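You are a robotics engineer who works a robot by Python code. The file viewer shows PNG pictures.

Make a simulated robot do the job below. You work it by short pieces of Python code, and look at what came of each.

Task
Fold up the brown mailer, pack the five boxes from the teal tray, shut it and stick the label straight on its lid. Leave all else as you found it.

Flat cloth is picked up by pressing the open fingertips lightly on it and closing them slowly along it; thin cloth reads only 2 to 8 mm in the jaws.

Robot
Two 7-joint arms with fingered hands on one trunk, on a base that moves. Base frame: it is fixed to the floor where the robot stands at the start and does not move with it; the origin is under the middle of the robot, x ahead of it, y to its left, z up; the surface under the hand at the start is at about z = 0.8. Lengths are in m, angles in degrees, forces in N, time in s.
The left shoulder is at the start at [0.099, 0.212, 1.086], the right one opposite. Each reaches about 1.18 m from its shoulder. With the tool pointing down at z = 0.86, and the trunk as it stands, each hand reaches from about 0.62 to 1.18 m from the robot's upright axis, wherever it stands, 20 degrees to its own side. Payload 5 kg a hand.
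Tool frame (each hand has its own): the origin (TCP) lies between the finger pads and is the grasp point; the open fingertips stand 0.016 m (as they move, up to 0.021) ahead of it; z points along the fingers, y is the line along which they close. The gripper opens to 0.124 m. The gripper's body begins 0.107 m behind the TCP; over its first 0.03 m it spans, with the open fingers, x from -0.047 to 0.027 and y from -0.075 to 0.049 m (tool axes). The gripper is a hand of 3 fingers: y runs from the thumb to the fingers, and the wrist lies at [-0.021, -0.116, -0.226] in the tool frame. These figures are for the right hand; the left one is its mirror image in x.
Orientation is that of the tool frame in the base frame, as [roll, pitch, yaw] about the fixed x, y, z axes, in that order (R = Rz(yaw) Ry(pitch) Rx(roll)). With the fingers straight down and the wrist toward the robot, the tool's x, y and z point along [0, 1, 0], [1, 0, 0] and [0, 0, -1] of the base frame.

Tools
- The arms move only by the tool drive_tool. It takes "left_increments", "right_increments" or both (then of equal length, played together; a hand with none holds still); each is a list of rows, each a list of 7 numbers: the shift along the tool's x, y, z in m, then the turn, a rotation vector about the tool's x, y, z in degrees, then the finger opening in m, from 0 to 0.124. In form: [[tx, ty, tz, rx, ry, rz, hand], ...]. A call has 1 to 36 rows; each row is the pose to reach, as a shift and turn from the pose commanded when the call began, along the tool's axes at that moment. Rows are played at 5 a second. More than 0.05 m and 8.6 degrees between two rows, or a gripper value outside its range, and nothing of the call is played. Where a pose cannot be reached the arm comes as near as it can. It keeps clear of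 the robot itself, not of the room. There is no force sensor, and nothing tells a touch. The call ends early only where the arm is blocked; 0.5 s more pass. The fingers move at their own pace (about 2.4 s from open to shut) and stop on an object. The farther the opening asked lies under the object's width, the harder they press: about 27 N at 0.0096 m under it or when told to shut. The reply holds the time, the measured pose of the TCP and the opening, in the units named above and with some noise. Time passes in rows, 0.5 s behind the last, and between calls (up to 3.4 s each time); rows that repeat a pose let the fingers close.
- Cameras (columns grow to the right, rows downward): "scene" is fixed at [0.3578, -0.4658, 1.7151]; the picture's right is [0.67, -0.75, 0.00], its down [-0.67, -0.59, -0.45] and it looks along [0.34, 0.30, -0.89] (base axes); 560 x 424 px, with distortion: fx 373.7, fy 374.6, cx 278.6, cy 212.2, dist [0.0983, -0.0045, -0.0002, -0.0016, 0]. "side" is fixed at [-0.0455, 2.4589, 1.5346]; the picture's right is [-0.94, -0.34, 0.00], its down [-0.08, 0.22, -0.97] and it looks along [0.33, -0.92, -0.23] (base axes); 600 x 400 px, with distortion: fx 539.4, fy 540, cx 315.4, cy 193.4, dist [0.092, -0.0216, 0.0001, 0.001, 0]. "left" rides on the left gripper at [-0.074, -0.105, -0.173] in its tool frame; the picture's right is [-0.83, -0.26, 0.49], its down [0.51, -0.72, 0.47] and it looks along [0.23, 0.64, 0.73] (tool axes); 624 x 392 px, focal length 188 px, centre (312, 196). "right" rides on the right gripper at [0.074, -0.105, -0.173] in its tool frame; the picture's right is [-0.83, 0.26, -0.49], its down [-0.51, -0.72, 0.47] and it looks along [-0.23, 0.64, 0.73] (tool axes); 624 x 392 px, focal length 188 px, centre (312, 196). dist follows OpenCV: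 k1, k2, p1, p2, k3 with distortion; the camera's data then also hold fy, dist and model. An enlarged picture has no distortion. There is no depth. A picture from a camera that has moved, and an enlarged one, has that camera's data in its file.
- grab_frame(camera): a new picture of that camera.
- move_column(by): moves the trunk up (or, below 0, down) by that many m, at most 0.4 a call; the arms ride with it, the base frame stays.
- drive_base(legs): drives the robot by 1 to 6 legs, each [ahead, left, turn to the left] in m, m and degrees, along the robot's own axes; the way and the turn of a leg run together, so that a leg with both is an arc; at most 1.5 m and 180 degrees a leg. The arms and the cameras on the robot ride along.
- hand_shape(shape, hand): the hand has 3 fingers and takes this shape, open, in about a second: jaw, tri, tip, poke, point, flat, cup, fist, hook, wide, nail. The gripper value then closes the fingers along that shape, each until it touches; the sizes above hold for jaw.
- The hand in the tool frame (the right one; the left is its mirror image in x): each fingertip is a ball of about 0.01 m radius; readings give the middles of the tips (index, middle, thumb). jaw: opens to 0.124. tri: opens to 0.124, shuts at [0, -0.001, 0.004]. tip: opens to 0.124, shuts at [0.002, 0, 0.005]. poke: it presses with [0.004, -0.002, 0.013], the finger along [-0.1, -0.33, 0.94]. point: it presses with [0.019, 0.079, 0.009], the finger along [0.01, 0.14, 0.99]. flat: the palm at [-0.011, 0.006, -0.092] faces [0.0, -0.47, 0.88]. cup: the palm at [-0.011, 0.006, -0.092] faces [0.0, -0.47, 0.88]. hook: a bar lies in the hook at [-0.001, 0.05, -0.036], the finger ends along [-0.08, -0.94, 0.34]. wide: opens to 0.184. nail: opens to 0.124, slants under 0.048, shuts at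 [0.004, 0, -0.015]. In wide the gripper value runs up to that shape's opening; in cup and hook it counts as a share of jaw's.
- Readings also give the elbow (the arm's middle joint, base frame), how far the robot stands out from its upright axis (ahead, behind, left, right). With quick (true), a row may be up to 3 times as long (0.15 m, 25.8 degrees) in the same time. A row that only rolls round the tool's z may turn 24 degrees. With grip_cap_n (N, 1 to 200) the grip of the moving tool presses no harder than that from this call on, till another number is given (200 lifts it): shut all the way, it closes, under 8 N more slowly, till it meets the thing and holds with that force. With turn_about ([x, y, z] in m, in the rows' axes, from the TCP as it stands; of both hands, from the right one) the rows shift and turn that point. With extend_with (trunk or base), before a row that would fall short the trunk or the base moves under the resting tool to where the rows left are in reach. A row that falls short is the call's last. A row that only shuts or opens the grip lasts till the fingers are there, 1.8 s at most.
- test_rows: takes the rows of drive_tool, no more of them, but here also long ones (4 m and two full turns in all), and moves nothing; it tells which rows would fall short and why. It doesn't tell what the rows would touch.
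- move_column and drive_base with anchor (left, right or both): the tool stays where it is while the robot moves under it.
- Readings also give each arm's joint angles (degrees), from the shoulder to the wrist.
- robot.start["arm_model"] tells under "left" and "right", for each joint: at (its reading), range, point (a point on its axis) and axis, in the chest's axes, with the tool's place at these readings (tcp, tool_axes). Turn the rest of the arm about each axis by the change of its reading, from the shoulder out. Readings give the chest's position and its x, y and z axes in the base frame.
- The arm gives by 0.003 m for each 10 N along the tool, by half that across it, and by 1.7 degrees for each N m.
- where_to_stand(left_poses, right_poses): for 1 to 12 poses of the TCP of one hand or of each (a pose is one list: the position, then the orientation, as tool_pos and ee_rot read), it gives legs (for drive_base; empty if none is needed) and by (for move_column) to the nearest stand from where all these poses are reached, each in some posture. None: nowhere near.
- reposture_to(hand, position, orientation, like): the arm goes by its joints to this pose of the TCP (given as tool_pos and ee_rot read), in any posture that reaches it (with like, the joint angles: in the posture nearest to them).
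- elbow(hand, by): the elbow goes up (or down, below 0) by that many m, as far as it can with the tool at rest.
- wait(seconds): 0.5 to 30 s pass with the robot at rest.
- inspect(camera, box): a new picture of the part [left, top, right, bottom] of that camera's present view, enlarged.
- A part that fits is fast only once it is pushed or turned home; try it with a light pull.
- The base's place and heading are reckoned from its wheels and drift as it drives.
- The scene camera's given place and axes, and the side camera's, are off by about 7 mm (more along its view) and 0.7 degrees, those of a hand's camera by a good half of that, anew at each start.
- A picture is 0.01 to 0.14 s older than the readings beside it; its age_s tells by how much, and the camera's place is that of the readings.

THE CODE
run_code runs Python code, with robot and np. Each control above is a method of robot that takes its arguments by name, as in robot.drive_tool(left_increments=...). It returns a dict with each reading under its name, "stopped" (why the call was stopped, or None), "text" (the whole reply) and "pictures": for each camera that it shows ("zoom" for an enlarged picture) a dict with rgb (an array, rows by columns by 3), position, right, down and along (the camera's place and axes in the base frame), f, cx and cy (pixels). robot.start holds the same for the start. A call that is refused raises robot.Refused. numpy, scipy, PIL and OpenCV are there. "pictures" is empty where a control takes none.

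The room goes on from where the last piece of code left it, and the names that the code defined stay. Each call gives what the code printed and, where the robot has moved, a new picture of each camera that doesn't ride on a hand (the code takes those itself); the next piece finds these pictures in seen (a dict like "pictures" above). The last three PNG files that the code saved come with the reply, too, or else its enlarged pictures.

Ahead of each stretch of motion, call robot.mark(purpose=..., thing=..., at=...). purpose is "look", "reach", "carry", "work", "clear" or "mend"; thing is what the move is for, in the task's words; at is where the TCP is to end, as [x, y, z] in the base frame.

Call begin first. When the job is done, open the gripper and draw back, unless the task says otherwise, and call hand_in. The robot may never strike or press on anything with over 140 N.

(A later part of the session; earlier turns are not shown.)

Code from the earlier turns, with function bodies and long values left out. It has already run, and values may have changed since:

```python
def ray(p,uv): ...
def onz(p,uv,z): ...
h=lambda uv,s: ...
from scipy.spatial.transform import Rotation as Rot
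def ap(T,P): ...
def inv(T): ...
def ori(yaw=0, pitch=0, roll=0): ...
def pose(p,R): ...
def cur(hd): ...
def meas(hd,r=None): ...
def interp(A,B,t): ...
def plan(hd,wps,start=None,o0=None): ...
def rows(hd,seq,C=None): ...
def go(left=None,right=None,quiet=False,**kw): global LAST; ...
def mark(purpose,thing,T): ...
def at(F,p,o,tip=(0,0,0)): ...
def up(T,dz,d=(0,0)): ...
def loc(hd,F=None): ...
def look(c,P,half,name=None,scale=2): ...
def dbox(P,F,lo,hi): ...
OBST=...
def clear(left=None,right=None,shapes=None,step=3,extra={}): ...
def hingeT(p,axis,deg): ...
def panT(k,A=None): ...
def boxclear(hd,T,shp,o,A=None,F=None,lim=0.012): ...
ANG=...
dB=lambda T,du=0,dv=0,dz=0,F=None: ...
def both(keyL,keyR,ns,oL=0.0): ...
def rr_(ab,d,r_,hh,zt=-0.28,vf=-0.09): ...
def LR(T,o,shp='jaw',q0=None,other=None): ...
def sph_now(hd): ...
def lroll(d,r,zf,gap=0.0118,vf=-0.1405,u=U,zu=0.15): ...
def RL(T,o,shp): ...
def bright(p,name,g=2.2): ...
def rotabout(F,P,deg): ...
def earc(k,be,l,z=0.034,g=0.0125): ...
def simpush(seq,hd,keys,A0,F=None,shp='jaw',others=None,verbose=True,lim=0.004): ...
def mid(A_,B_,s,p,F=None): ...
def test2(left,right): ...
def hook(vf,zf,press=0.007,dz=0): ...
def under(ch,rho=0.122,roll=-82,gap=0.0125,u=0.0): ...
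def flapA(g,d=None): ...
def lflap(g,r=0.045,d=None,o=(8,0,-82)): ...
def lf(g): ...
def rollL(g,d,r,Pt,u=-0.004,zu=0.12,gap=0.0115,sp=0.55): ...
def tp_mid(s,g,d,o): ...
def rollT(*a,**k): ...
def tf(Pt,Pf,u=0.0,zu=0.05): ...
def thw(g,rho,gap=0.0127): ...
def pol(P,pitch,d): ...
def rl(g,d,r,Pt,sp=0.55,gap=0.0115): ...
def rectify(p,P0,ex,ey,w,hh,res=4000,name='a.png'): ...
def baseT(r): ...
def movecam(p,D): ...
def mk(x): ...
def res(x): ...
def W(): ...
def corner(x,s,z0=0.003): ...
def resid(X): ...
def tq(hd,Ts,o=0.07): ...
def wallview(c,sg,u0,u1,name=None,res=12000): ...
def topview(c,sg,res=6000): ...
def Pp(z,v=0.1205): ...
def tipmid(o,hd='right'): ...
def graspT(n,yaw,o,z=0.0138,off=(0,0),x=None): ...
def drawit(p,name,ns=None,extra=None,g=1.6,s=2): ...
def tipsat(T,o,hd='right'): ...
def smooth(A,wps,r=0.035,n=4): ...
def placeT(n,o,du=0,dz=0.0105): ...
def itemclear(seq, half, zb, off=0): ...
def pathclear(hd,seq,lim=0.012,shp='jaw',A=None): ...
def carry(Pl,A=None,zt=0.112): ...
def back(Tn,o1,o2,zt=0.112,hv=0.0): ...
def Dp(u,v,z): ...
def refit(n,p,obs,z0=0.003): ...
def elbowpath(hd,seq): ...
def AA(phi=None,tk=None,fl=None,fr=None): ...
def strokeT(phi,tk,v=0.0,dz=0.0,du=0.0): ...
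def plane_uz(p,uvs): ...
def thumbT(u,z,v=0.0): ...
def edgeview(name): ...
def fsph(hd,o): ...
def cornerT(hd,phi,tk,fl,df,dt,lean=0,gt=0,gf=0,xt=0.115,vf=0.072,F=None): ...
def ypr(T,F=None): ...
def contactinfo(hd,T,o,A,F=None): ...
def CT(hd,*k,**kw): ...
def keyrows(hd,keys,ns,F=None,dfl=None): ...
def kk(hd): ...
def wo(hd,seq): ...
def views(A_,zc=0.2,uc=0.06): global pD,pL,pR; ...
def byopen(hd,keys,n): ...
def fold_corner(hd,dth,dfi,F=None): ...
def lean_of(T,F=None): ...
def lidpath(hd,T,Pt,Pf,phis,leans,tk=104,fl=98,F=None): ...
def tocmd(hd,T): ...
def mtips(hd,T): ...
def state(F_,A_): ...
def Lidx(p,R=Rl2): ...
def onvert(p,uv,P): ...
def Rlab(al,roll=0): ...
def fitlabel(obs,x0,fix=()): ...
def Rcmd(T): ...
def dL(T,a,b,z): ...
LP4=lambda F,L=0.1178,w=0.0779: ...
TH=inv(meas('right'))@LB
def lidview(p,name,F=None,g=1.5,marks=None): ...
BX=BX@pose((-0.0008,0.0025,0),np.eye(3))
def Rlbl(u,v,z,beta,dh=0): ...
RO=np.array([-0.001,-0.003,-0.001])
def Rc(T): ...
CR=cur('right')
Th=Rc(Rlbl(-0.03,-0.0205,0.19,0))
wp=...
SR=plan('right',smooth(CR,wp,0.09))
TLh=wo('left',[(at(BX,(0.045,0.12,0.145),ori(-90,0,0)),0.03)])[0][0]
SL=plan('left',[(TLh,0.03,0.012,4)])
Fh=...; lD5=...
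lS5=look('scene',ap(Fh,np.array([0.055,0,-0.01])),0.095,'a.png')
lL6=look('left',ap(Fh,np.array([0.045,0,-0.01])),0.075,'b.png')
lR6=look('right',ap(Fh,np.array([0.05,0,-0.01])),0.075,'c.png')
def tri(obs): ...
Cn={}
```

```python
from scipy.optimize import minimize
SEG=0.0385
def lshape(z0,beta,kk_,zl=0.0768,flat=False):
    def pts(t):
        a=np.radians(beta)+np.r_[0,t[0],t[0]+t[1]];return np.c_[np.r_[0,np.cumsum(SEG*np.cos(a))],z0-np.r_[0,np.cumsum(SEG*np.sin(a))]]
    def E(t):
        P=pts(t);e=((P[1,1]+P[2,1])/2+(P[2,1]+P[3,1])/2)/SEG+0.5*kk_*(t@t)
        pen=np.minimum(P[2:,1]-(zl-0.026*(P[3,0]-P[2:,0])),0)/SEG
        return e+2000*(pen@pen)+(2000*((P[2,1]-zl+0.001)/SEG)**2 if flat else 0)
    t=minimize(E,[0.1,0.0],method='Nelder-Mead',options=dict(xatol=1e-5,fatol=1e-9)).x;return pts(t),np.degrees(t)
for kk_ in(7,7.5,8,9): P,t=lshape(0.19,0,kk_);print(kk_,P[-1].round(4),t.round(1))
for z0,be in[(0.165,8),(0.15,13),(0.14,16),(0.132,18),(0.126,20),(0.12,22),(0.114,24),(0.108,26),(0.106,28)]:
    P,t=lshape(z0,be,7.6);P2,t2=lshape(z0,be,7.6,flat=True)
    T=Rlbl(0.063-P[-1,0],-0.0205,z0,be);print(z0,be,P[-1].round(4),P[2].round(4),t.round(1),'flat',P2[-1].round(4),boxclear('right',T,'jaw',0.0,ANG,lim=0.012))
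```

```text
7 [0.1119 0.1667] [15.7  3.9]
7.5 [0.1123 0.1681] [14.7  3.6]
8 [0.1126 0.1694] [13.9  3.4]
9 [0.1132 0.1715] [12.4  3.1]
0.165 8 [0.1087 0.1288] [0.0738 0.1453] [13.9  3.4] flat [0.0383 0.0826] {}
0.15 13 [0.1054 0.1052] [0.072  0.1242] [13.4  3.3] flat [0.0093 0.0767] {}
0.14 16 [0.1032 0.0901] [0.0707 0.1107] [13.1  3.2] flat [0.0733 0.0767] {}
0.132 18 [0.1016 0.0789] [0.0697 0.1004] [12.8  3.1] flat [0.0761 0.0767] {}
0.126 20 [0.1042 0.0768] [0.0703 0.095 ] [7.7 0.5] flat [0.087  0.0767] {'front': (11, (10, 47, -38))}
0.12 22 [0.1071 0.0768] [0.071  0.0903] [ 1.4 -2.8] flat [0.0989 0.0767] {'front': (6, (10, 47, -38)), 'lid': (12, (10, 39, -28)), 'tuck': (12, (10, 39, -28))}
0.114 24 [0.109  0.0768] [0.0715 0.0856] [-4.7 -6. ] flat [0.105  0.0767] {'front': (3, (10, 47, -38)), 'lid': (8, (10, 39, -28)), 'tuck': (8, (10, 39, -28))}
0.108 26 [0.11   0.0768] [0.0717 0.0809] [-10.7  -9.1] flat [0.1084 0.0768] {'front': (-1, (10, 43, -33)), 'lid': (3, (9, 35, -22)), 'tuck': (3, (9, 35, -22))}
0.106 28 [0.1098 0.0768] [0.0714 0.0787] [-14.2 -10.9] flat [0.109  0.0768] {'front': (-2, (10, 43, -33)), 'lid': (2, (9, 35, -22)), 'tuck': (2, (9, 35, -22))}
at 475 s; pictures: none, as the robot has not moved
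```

```python
TH=inv(meas('right'))@BX@pose((-0.033,-0.0238,0.190),Rot.from_euler('z',-0.9,degrees=True).as_matrix())
RO=np.array([0.002,0.0,-0.0005])
def Rc(T): return pose(T[:3,3]+RO,T[:3,:3]@Rot.from_rotvec(T[:3,:3].T@np.radians([0,0,-0.2])).as_matrix())
UF=0.0625;VL=-0.0207
KP=[(0.14,16),(0.131,18.5),(0.125,21),(0.119,24.5),(0.113,28.5),(0.107,33)];TP=[]
for z0,be in KP:
    P,t=lshape(z0,be,7.8);T=Rlbl(UF-P[-1,0],VL,z0,be);TP.append(T);print(z0,be,P[-1].round(4),P[2].round(4),boxclear('right',T,'jaw',0.0,ANG,lim=0.012))
Tw=[dB(TP[-1],-0.02,0,0.008),dB(TP[-1],-0.04,-0.02,0.03),dB(TP[-1],-0.05,-0.12,0.06)]
print(robot.test_rows(right_increments=rows('right',[(T,0.0) for T in TP+Tw]))['text'])
SR=plan('right',[(Rc(TP[0]),0.0,0.014,4.5)])
TL1=wo('left',[(at(BX,(0.041,0.085,0.135),ori(-90,0,0)),0.03)])[0][0]
clear(None,SR+[(T,0) for T in TP],step=1)
mark('carry','label',TP[-1]);go(None,SR)
Fh=meas('right')@TH;print((inv(BX)@Fh).round(4))
lS7=look('scene',ap(Fh,np.array([0.055,0,-0.01])),0.11,'a.png')
lL7=look('left',ap(Fh,np.array([0.06,0,-0.02])),0.09,'b.png')
lD7=look('side',ap(Fh,np.array([0.05,0,-0.02])),0.12);bright(lD7,'c.png',1.5)
```

```text
0.14 16 [0.1034 0.0905] [0.0708 0.1109] {}
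0.131 18.5 [0.1014 0.0774] [0.0695 0.099 ] {}
0.125 21 [0.1048 0.0768] [0.0703 0.0939] {'front': (10, (10, 47, -38))}
0.119 24.5 [0.1074 0.0768] [0.0707 0.0885] {'front': (7, (10, 47, -38)), 'lid': (12, (10, 39, -28)), 'tuck': (12, (10, 39, -28))}
0.113 28.5 [0.1085 0.0768] [0.0705 0.0828] {'front': (5, (10, 43, -33)), 'lid': (9, (9, 35, -22)), 'tuck': (9, (9, 35, -22))}
0.107 33 [0.1082 0.0768] [0.0697 0.0769] {'front': (3, (10, 43, -33)), 'lid': (5, (9, 31, -17)), 'tuck': (5, (9, 35, -22))}
every row is in reach
right fingertips at the last pose, as now bent (base frame): [[0.349, -0.464, 0.954], [0.359, -0.443, 0.955], [0.359, -0.461, 0.967]]
clear: {('right', 'table(hand)'): (0.077, 10), 'LR': (0.072, 0)} ik err 0.0001 {'left': [99, 48, -85, 92, -69, 62, 123], 'right': [105, 28, -102, 118, -119, 80, 97]}
["right joints allow a turn about the tool's z of: [60.0, -110.0]"]
left pos [ 0.1811 -0.703   0.1444] err mm [-0.9  2.5 -0.1] rot err [-0.5 -0.2  0.4] w 0.0296 jaw q [127, 42, -127, 93, -38, 44, 106] elb [-0.1  -0.33  0.56]
   tips [[0.1717, -0.7278, 0.1396], [0.1959, -0.7271, 0.1396], [0.1819, -0.6777, 0.141]]
right pos [ 0.0962 -0.8413  0.1398] err mm [-2.5  0.9  1.9] rot err [ 0.1 -0.3  0.6] w 0.0 jaw q [94, 30, -94, 125, -143, 92, 98] elb [-0.06 -1.26  0.35]
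   tips [[0.0977, -0.8483, 0.1317], [0.0979, -0.8252, 0.1316], [0.1024, -0.8416, 0.1461]]
t 475.9 stopped None
[[ 0.9626 -0.0071  0.2707 -0.0415]
 [ 0.0074  1.      0.0001 -0.0199]
 [-0.2707  0.0019  0.9627  0.1414]
 [ 0.      0.      0.      1.    ]]
at 476 s; pictures: scene, side, a.png, b.png, c.png
```

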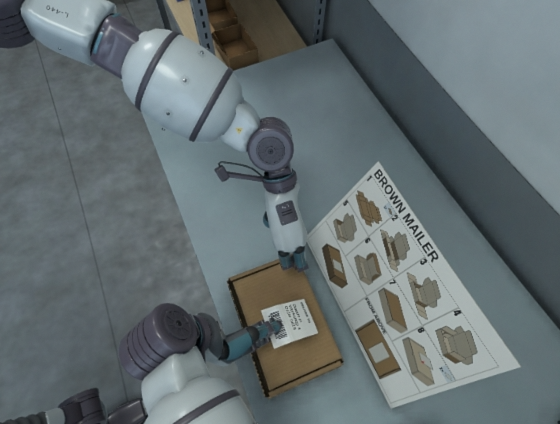

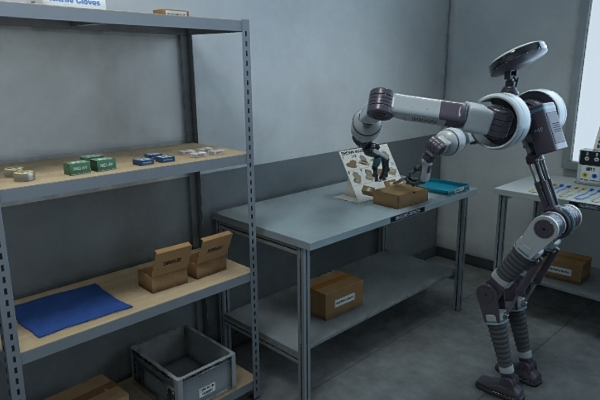

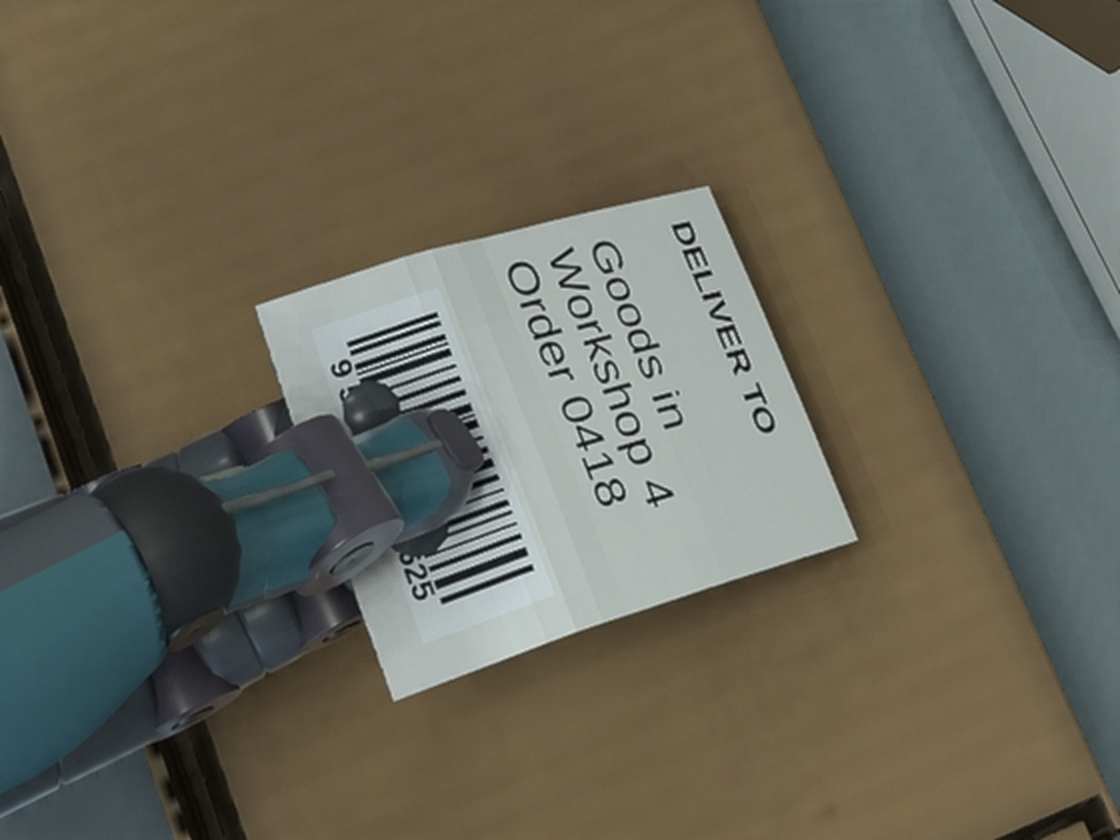

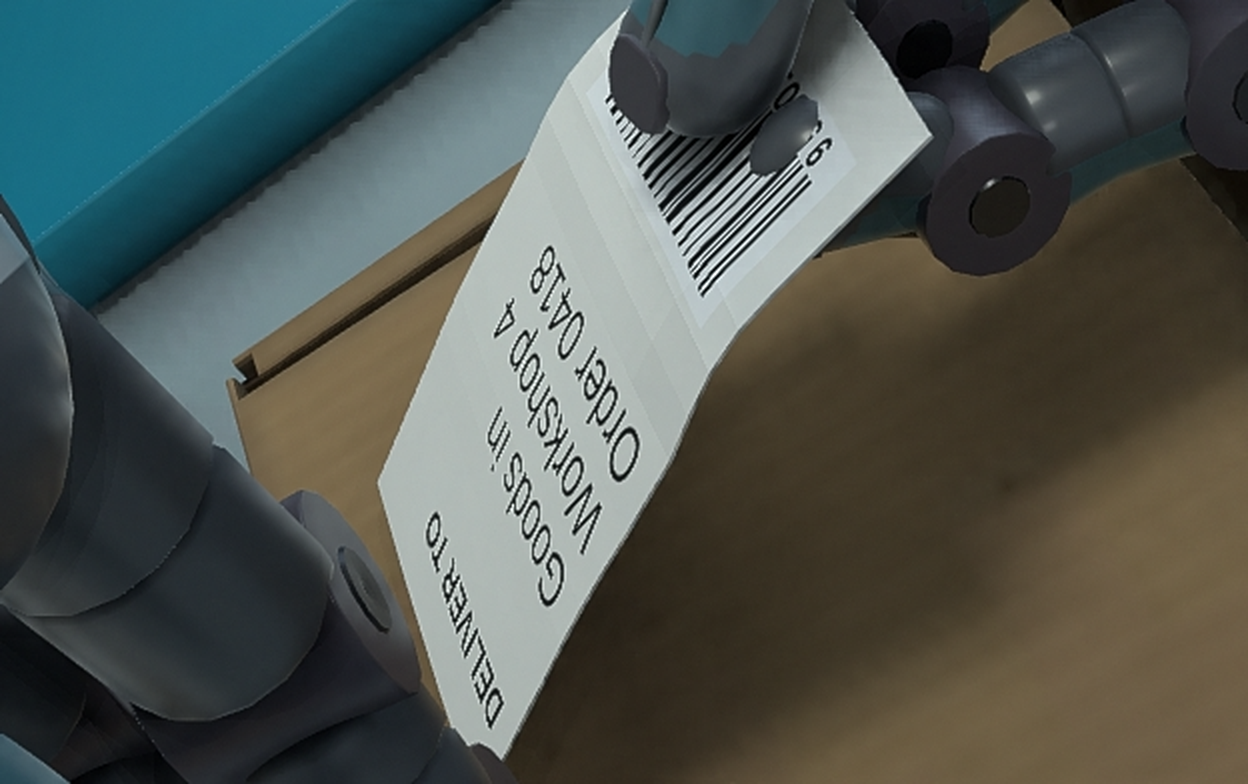

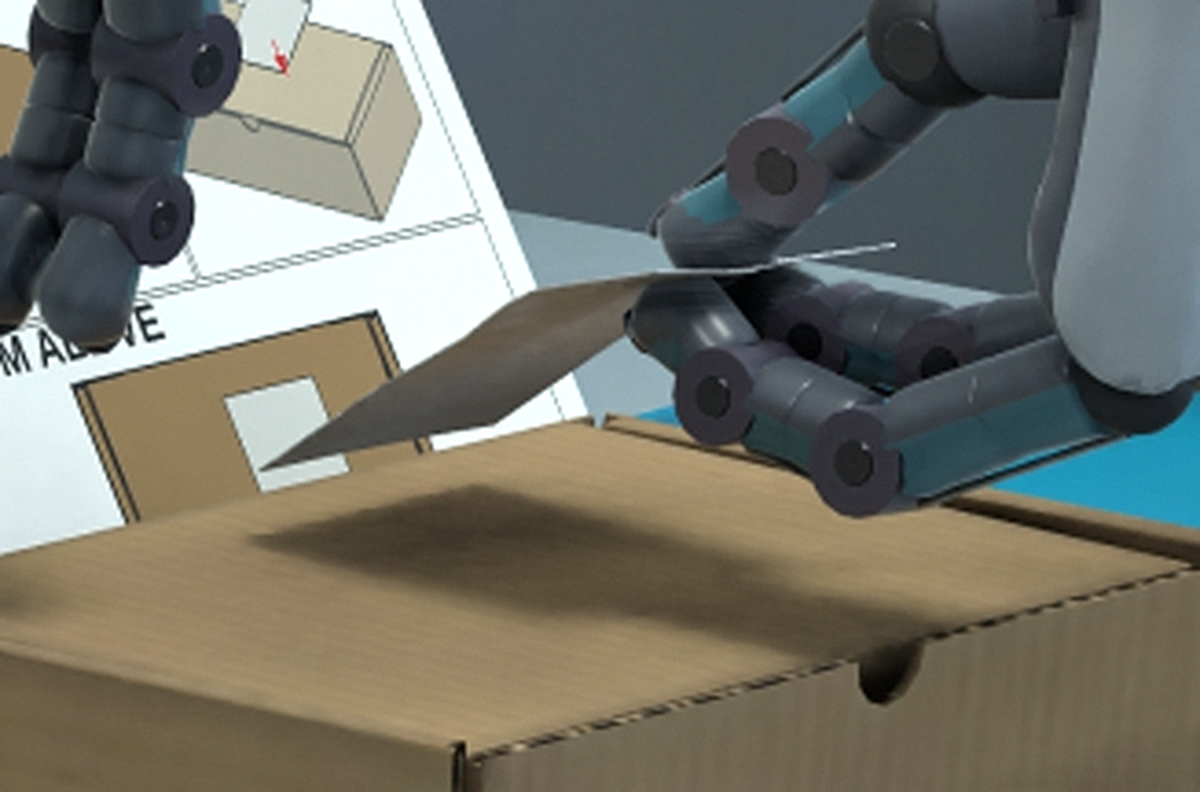

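```python
for k,o in dict(nl=[(lS7,(256,305)),(lL7,(933,136))],nr=[(lS7,(394,701)),(lD7,(896,244))],fr=[(lS7,(858,540)),(lL7,(378,483)),(lD7,(496,421))],fl=[(lS7,(709,186)),(lD7,(261,469))]).items():
    Cn[k],e=tri(o);print(k,Cn[k].round(4),e)
def hd_(Q): return np.degrees(np.arctan2(Q[1,0]-Q[0,0],Q[0,1]-Q[1,1])).round(2)
for a,b,z in(((256,305),(394,701),0.142),((709,186),(858,540),0.092),((757,0),(1115,812),0.077),((0,130),(247,840),0.0735)):
    Q=ap(inv(BX),onz(lS7,h([a,b],2),z));print(Q.round(4).tolist(),hd_(Q),np.linalg.norm(Q[0]-Q[1]).round(4))
print(ap(inv(BX),onz(lS7,h([(1098,796)],2),0.077)))
```

```text
nl [-0.0401  0.0178  0.1446] [0.5, 0.5]
nr [-0.0412 -0.0585  0.1405] [0.3, 0.3]
fr [ 0.0579 -0.0573  0.0876] [0.4, 0.9, 0.9]
fl [0.058  0.0181 0.09  ] [0.6, 0.6]
[[-0.0395, 0.0184, 0.142], [-0.0411, -0.0585, 0.142]] -1.15 0.0769
[[0.0582, 0.018, 0.092], [0.0576, -0.0579, 0.092]] -0.4 0.076
[[0.0861, 0.0544, 0.077], [0.0856, -0.1219, 0.077]] -0.15 0.1763
[[-0.0748, 0.0887, 0.0735], [-0.0749, -0.0635, 0.0735]] -0.06 0.1522
[[ 0.0838 -0.118   0.077 ]]
at 476 s; pictures: none, as the robot has not moved
```

```python
def fixT(T):
    F=T@TH;p=F[:3,3];return dB(hingeT(p,(0,0,1),0.2)@hingeT(p,BX[:3,0],-1.8)@T,0.004,0.0005,0)
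KP=[(0.134,17.5),(0.129,19.5),(0.124,22),(0.119,25),(0.114,28.5),(0.110,32),(0.1085,33)];TP=[]
for z0,be in KP:
    P,t=lshape(z0,be,7.4);TP.append(fixT(Rlbl(UF-P[-1,0],VL,z0,be)))
print(pathclear('right',[(T,0.0) for T in TP],A=ANG))
SR=[(up(Rc(T),-0.001),0.0) for T in TP]
mark('carry','label',TP[-1]);go(None,SR)
Fh=meas('right')@TH;print((inv(BX)@Fh).round(4))
lS7=look('scene',ap(Fh,np.array([0.055,0,0.01])),0.11,'a.png')
lL7=look('left',ap(Fh,np.array([0.06,0,0.0])),0.09,'b.png')
lD7=look('side',ap(Fh,np.array([0.04,0,0.01])),0.12);bright(lD7,'c.png',1.5)
```

```text
{'front': (4, (10, 47, -38), 6), 'lid': (6, (-16, 35, -22), 6), 'tuck': (7, (-16, 35, -22), 6)}
["right joints allow a turn about the tool's z of: [130.0, -130.0]"]
left pos [ 0.1811 -0.7027  0.1444] err mm [-0.9  2.7 -0.1] rot err [-0.5 -0.2  0.4] w 0.0296 jaw q [127, 42, -127, 93, -38, 44, 106] elb [-0.1  -0.33  0.56]
   tips [[0.1717, -0.7276, 0.1396], [0.1959, -0.7269, 0.1396], [0.182, -0.6775, 0.141]]
right pos [ 0.0957 -0.8416  0.1042] err mm [-1.6  0.1  1.4] rot err [ 0.2 -0.3  0.3] w 0.0 jaw q [94, 29, -90, 118, -124, 90, 90] elb [-0.05 -1.26  0.35]
   tips [[0.0948, -0.8488, 0.0962], [0.095, -0.8257, 0.0955], [0.1035, -0.8419, 0.1084]]
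t 477.7 stopped None
[[ 0.8418 -0.0059  0.5397 -0.0411]
 [-0.0097  0.9996  0.0261 -0.0201]
 [-0.5397 -0.0272  0.8414  0.1084]
 [ 0.      0.      0.      1.    ]]
at 478 s; pictures: scene, side, a.png, b.png, c.png
```

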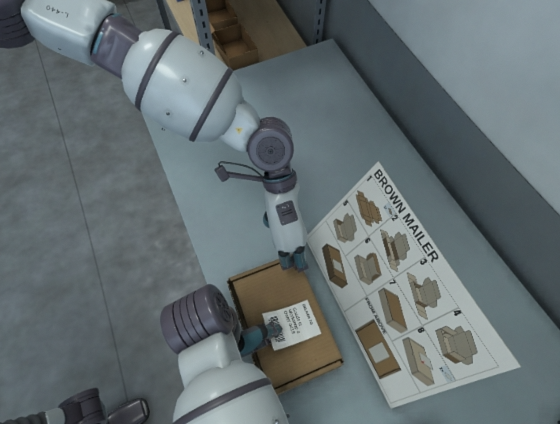

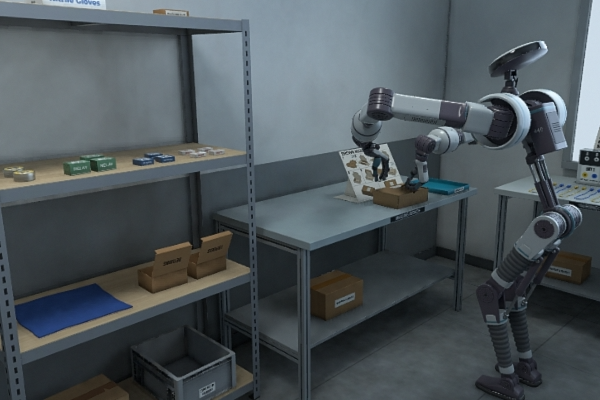

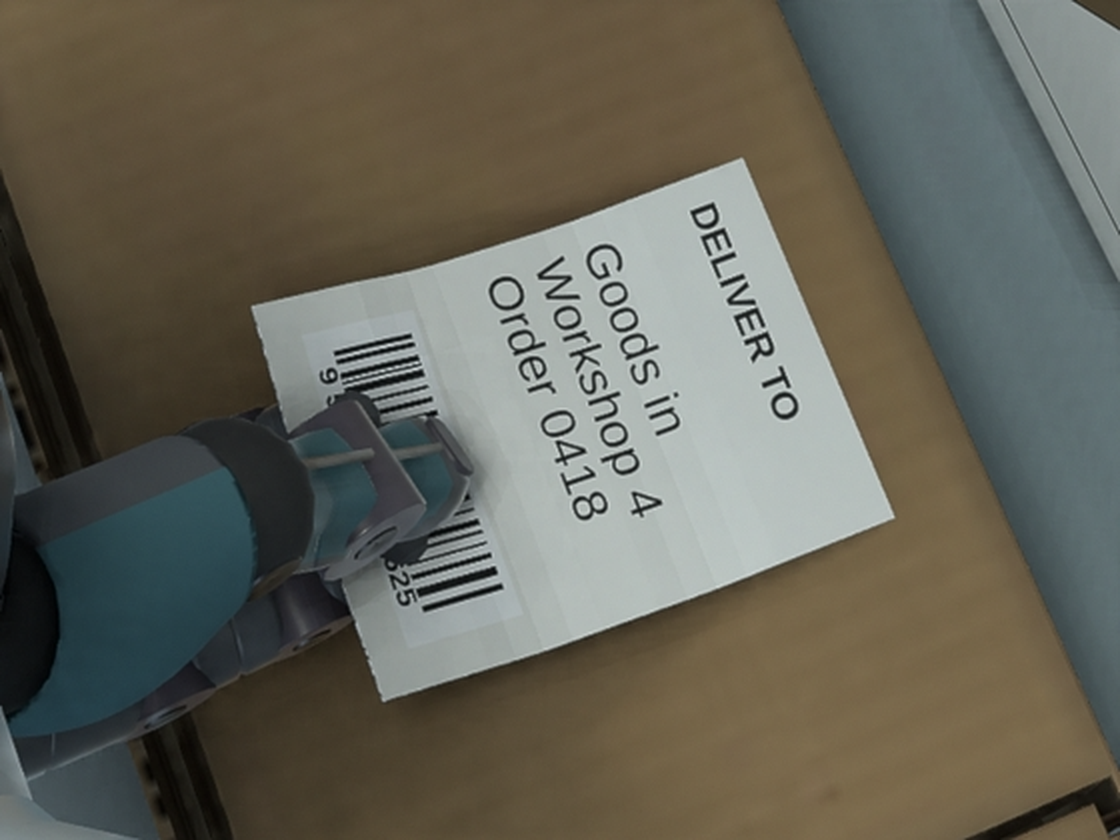

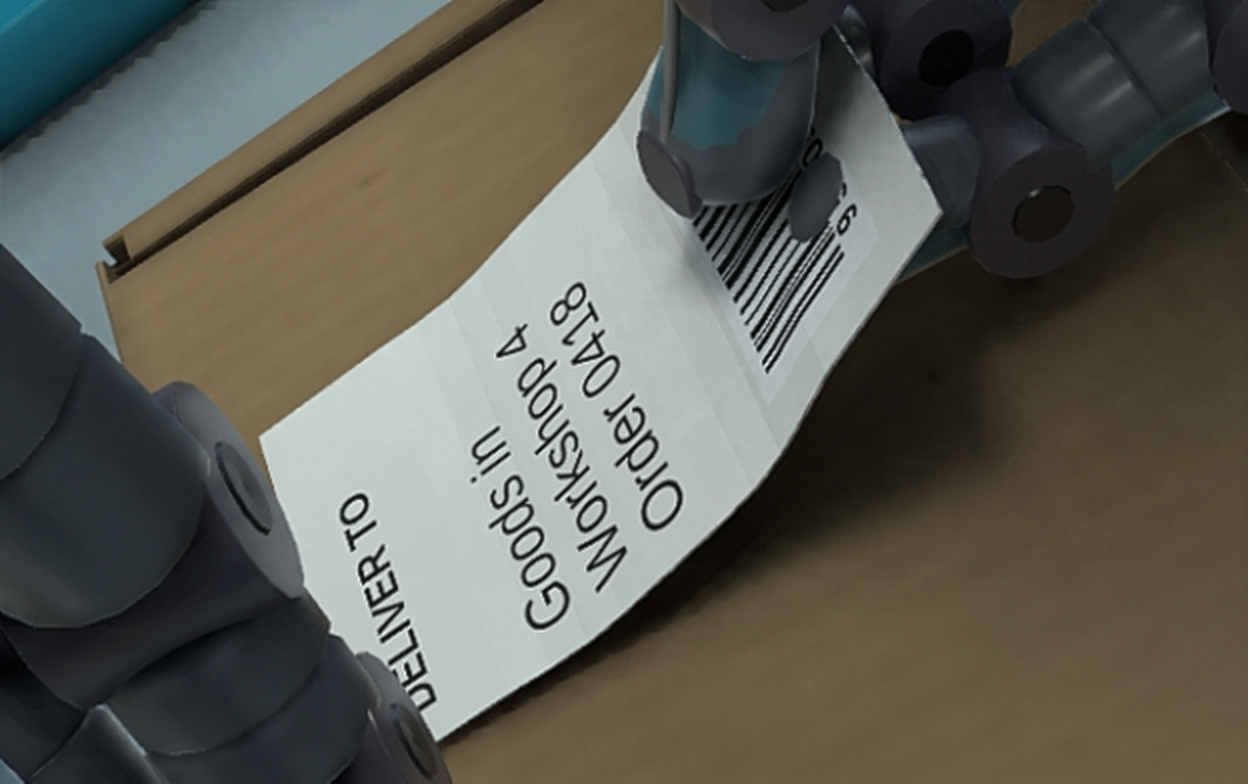

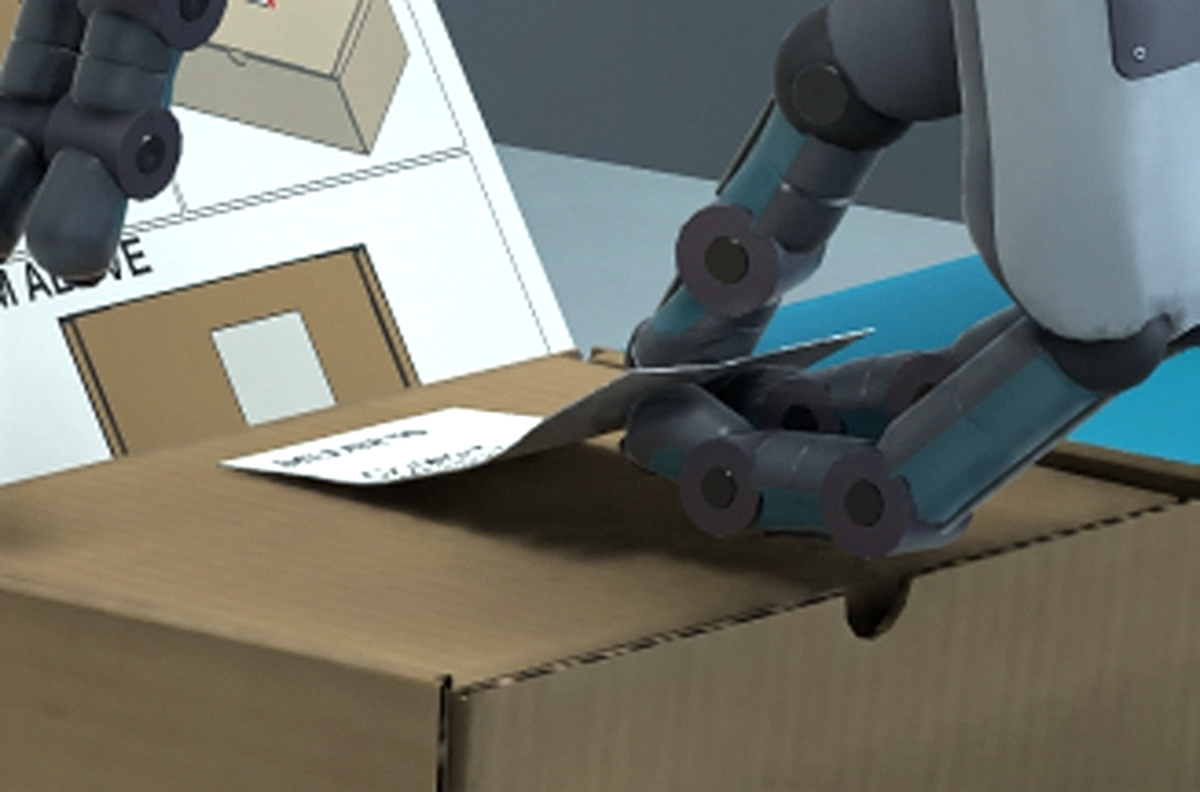

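```python
for k,o in dict(nl=[(lS7,(251,305)),(lL7,(942,212))],nr=[(lS7,(385,702)),(lD7,(875,329))],fr=[(lS7,(894,518)),(lL7,(259,437)),(lD7,(456,408))],fl=[(lS7,(743,157)),(lD7,(218,463))]).items():
    Cn[k],e=tri(o);print(k,Cn[k].round(4),e)
for a,b,z in(((743,157),(894,518),0.0775),((777,0),(1120,780),0.077)):
    Q=ap(inv(BX),onz(lS7,h([a,b],2),z));print(Q.round(4).tolist(),hd_(Q),np.linalg.norm(Q[0]-Q[1]).round(4))
TM=[(0.155+0.0235,-0.0207+0.038),(0.155+0.0235+0.115,-0.0207+0.038),(0.155+0.0235+0.115,-0.0207-0.038),(0.155+0.0235,-0.0207-0.038)]
pS=look('scene',ap(BX,np.array([0.0,0,0.075])),0.22);_=lidview(pS,'a.png',marks=TM)
_=lidview(look('left',ap(BX,np.array([0.02,-0.02,0.075])),0.18),'b.png',marks=TM)
```

```text
nl [-0.0385  0.0182  0.1111] [0.2, 0.2]
nr [-0.0408 -0.0585  0.1094] [0.3, 0.3]
fr [ 0.0656 -0.0591  0.075 ] [0.3, 0.7, 0.7]
fl [0.0663 0.0166 0.0758] [0.5, 0.5]
[[0.0664, 0.0165, 0.0775], [0.0655, -0.0594, 0.0775]] -0.71 0.0759
[[0.0861, 0.044, 0.077], [0.0855, -0.1191, 0.077]] -0.21 0.1631
at 478 s; pictures: a.png, b.png
```

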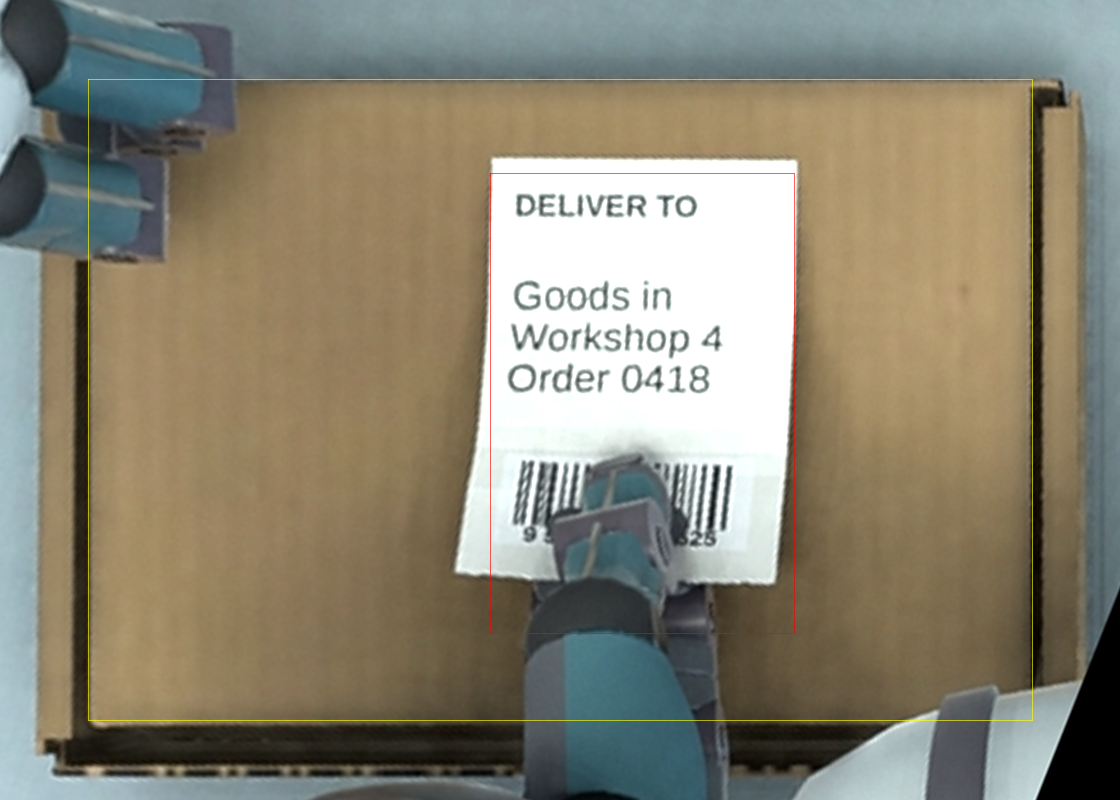

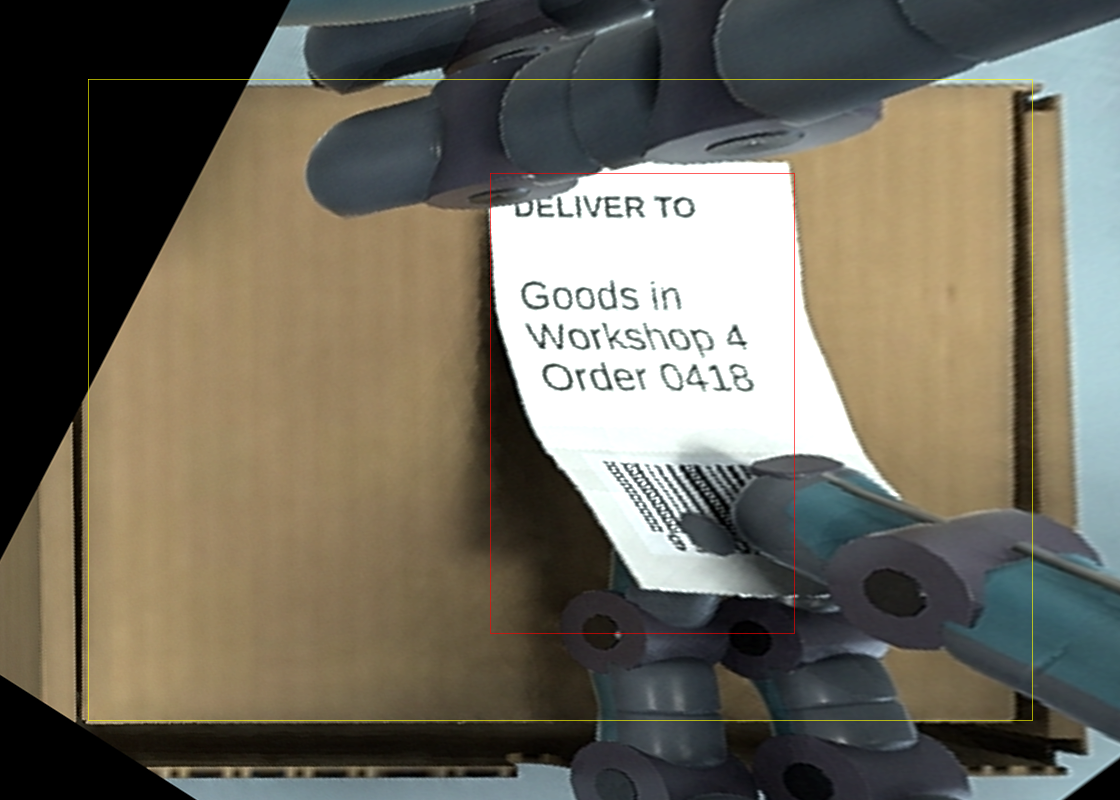

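```python
CR=cur('right');T1=dB(hingeT(ap(BX,np.array([0.045,-0.021,0.076])),(0,0,1),0.4)@CR,-0.003,0.0003,0)
SR=plan('right',[(T1,0.0,0.001)])
def Lp(u,z,v=-0.021,o=(-90,0,0)): return up(at(BX,(u,v,z),o),0.0,(0.001,-0.0025))
CL=cur('left')
SL=plan('left',smooth(CL,[(Lp(0.041,0.125),0.03,0.025),(Lp(0.041,0.1),0.03,0.012),(Lp(0.041,0.088),0.03,0.004)],0.03));SL+=[SL[-1]]
print(len(SL),len(SR));clear(SL,SR,step=1)
if test2(SL,SR):
    mark('work','label',SL[-1][0]);go(SL,SR)
    print(loc('left').round(4).tolist())
    lS7=look('scene',ap(BX,np.array([0.0,-0.02,0.08])),0.13,'a.png')
    lL7=look('left',ap(BX,np.array([0.0,-0.02,0.08])),0.10,'b.png')
    lD7=look('side',ap(BX,np.array([0.0,-0.02,0.09])),0.12);bright(lD7,'c.png',1.5)
```

```text
13 4
clear: {('left', 'table(hand)'): (0.073, 11), ('right', 'table(hand)'): (0.077, 0), 'LR': (0.04, 5)} ik err 0.0001 {'left': [96, 36, -88, 91, -78, 55, 134], 'right': [106, 27, -103, 118, -119, 81, 96]}
every row is in reach
["left joints allow a turn about the tool's z of: [200.0, -20.0]", "right joints allow a turn about the tool's z of: [130.0, -130.0]"]
left pos [ 0.1708 -0.8434  0.092 ] err mm [0.4 2.7 4. ] rot err [-0.4 -0.2  0.4] w 0.03 jaw q [123, 28, -127, 92, -40, 33, 115] elb [-0.04 -0.43  0.55]
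   tips [[0.1613, -0.8683, 0.0871], [0.1856, -0.8676, 0.0871], [0.1716, -0.8181, 0.0886]]
right pos [ 0.0932 -0.8407  0.1029] err mm [-1.1  1.1  0.1] rot err [ 0.2 -0.3  0.4] w 0.0 jaw q [94, 29, -90, 118, -125, 90, 90] elb [-0.06 -1.26  0.35]
   tips [[0.0923, -0.8479, 0.0949], [0.0923, -0.8259, 0.0946], [0.101, -0.8409, 0.1071]]
t 480.4 stopped None
[[0.0342, -0.046, 0.0871], [0.0583, -0.0442, 0.0871], [0.042, 0.0045, 0.0886]]
at 480 s; pictures: scene, side, a.png, b.png, c.png
```

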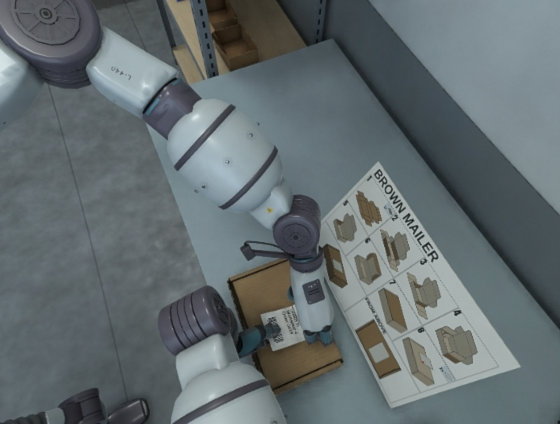

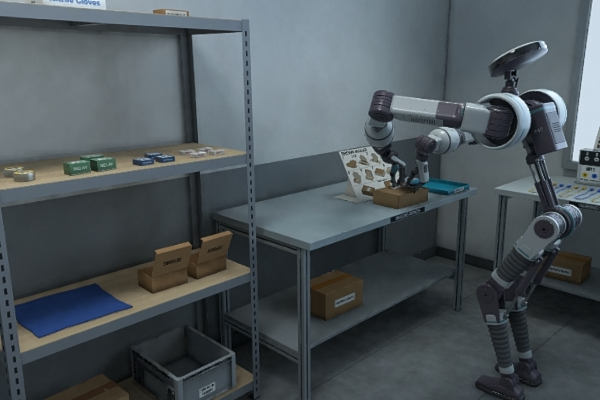

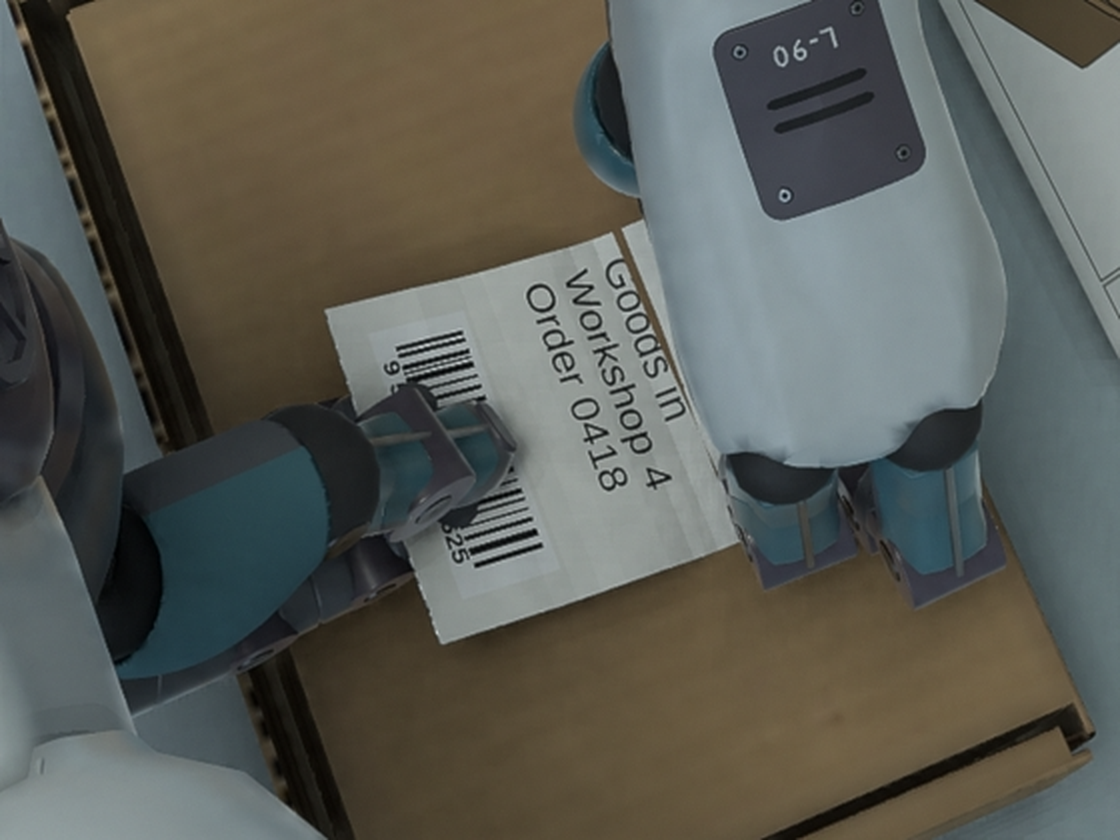

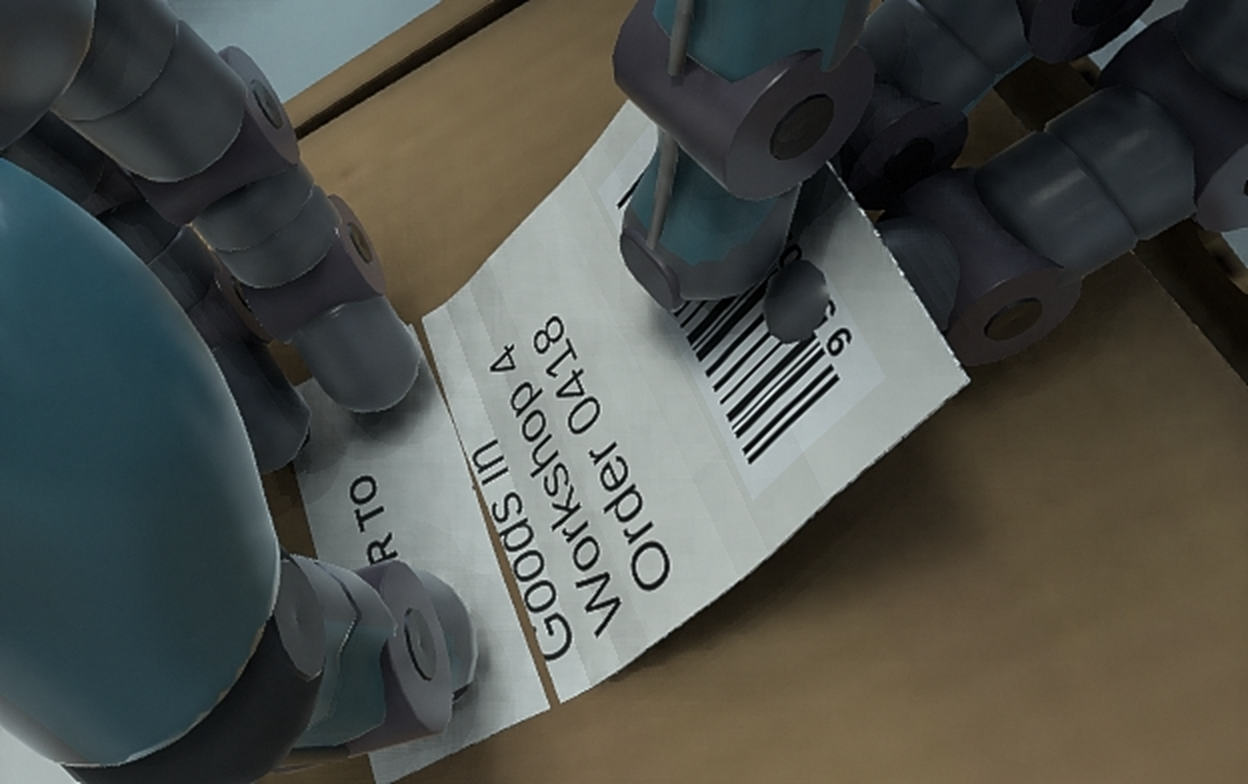

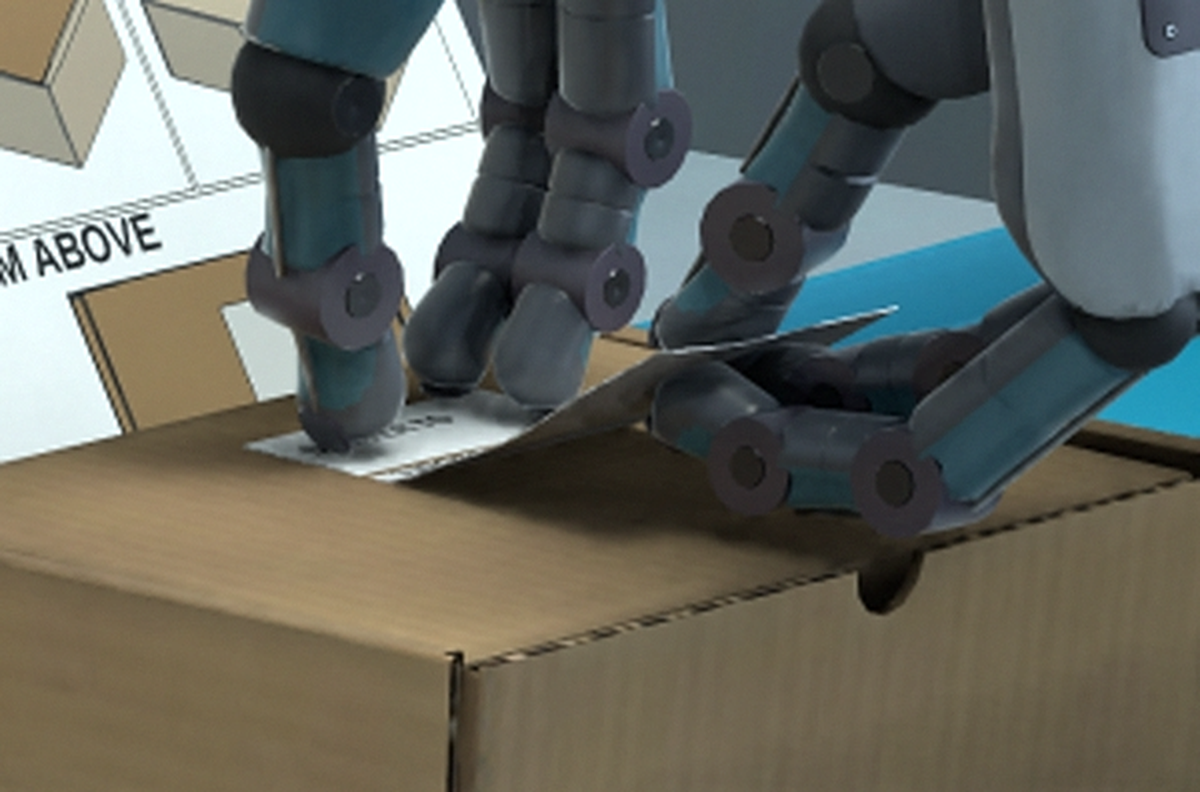

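```python
CR=cur('right')
Tr=pose(ap(BX,np.array([-0.13,-0.16,0.2])),hingeT((0,0,0),BX[:3,1],8)[:3,:3]@CR[:3,:3])
wp=[(dB(CR,-0.008,0,0.006),0.016,0.006),(dB(CR,-0.05,0,0.012),0.018,0.012),(dB(CR,-0.08,-0.03,0.05),0.04,0.025),(Tr,0.09,0.035)]
SR=[(up(CR,0.003),0.010),(up(CR,0.005),0.014)]+plan('right',smooth(up(CR,0.005),wp,0.02),start=up(CR,0.005),o0=0.014)
print(len(SR),pathclear('right',SR,A=ANG));clear(None,SR,step=1)
t=robot.test_rows(right_increments=rows('right',SR))['text'];print(t[:100])
if 'fall short' not in t:
    mark('clear','label',Tr);go(None,SR)
    lS7=look('scene',ap(BX,np.array([0.0,-0.02,0.08])),0.13,'a.png')
    lL7=look('left',ap(BX,np.array([0.0,-0.02,0.08])),0.10,'b.png')
    lD7=look('side',ap(BX,np.array([0.0,-0.02,0.09])),0.12);bright(lD7,'c.png',1.5)
```

```text
16 {'front': (4, (10, 45, -33), 0), 'lid': (5, (-16, 31, -12), 0), 'tuck': (6, (-16, 38, -23), 0)}
clear: {('right', 'table(hand)'): (0.078, 0), 'LR': (0.045, 1)} ik err 0.0 {'left': [96, 35, -87, 91, -78, 55, 134], 'right': [113, 48, -98, 137, -103, 85, 91]}
every row is in reach
right fingertips at the last pose, as now bent (base frame): [[0.302, -0.459, 
["right joints allow a turn about the tool's z of: [60.0, -110.0]"]
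left pos [ 0.1709 -0.8462  0.0921] err mm [ 0.6 -0.1  4.1] rot err [-0.3 -0.2  0.4] w 0.0306 jaw q [123, 28, -127, 92, -40, 32, 115] elb [-0.03 -0.43  0.55]
   tips [[0.1623, -0.8691, 0.0872], [0.1858, -0.8703, 0.0872], [0.1727, -0.8195, 0.0873]]
right pos [-0.0079 -0.9742  0.2006] err mm [0.1 0.1 0.6] rot err [ 0.5 -0.   0.3] w 0.0881 jaw q [98, 48, -82, 137, -106, 95, 88] elb [-0.13 -1.39  0.41]
   tips [[-0.0498, -0.9819, 0.1551], [-0.0424, -0.9588, 0.1588], [0.0326, -0.9743, 0.2358]]
t 484.2 stopped None
at 484 s; pictures: scene, side, a.png, b.png, c.png
```

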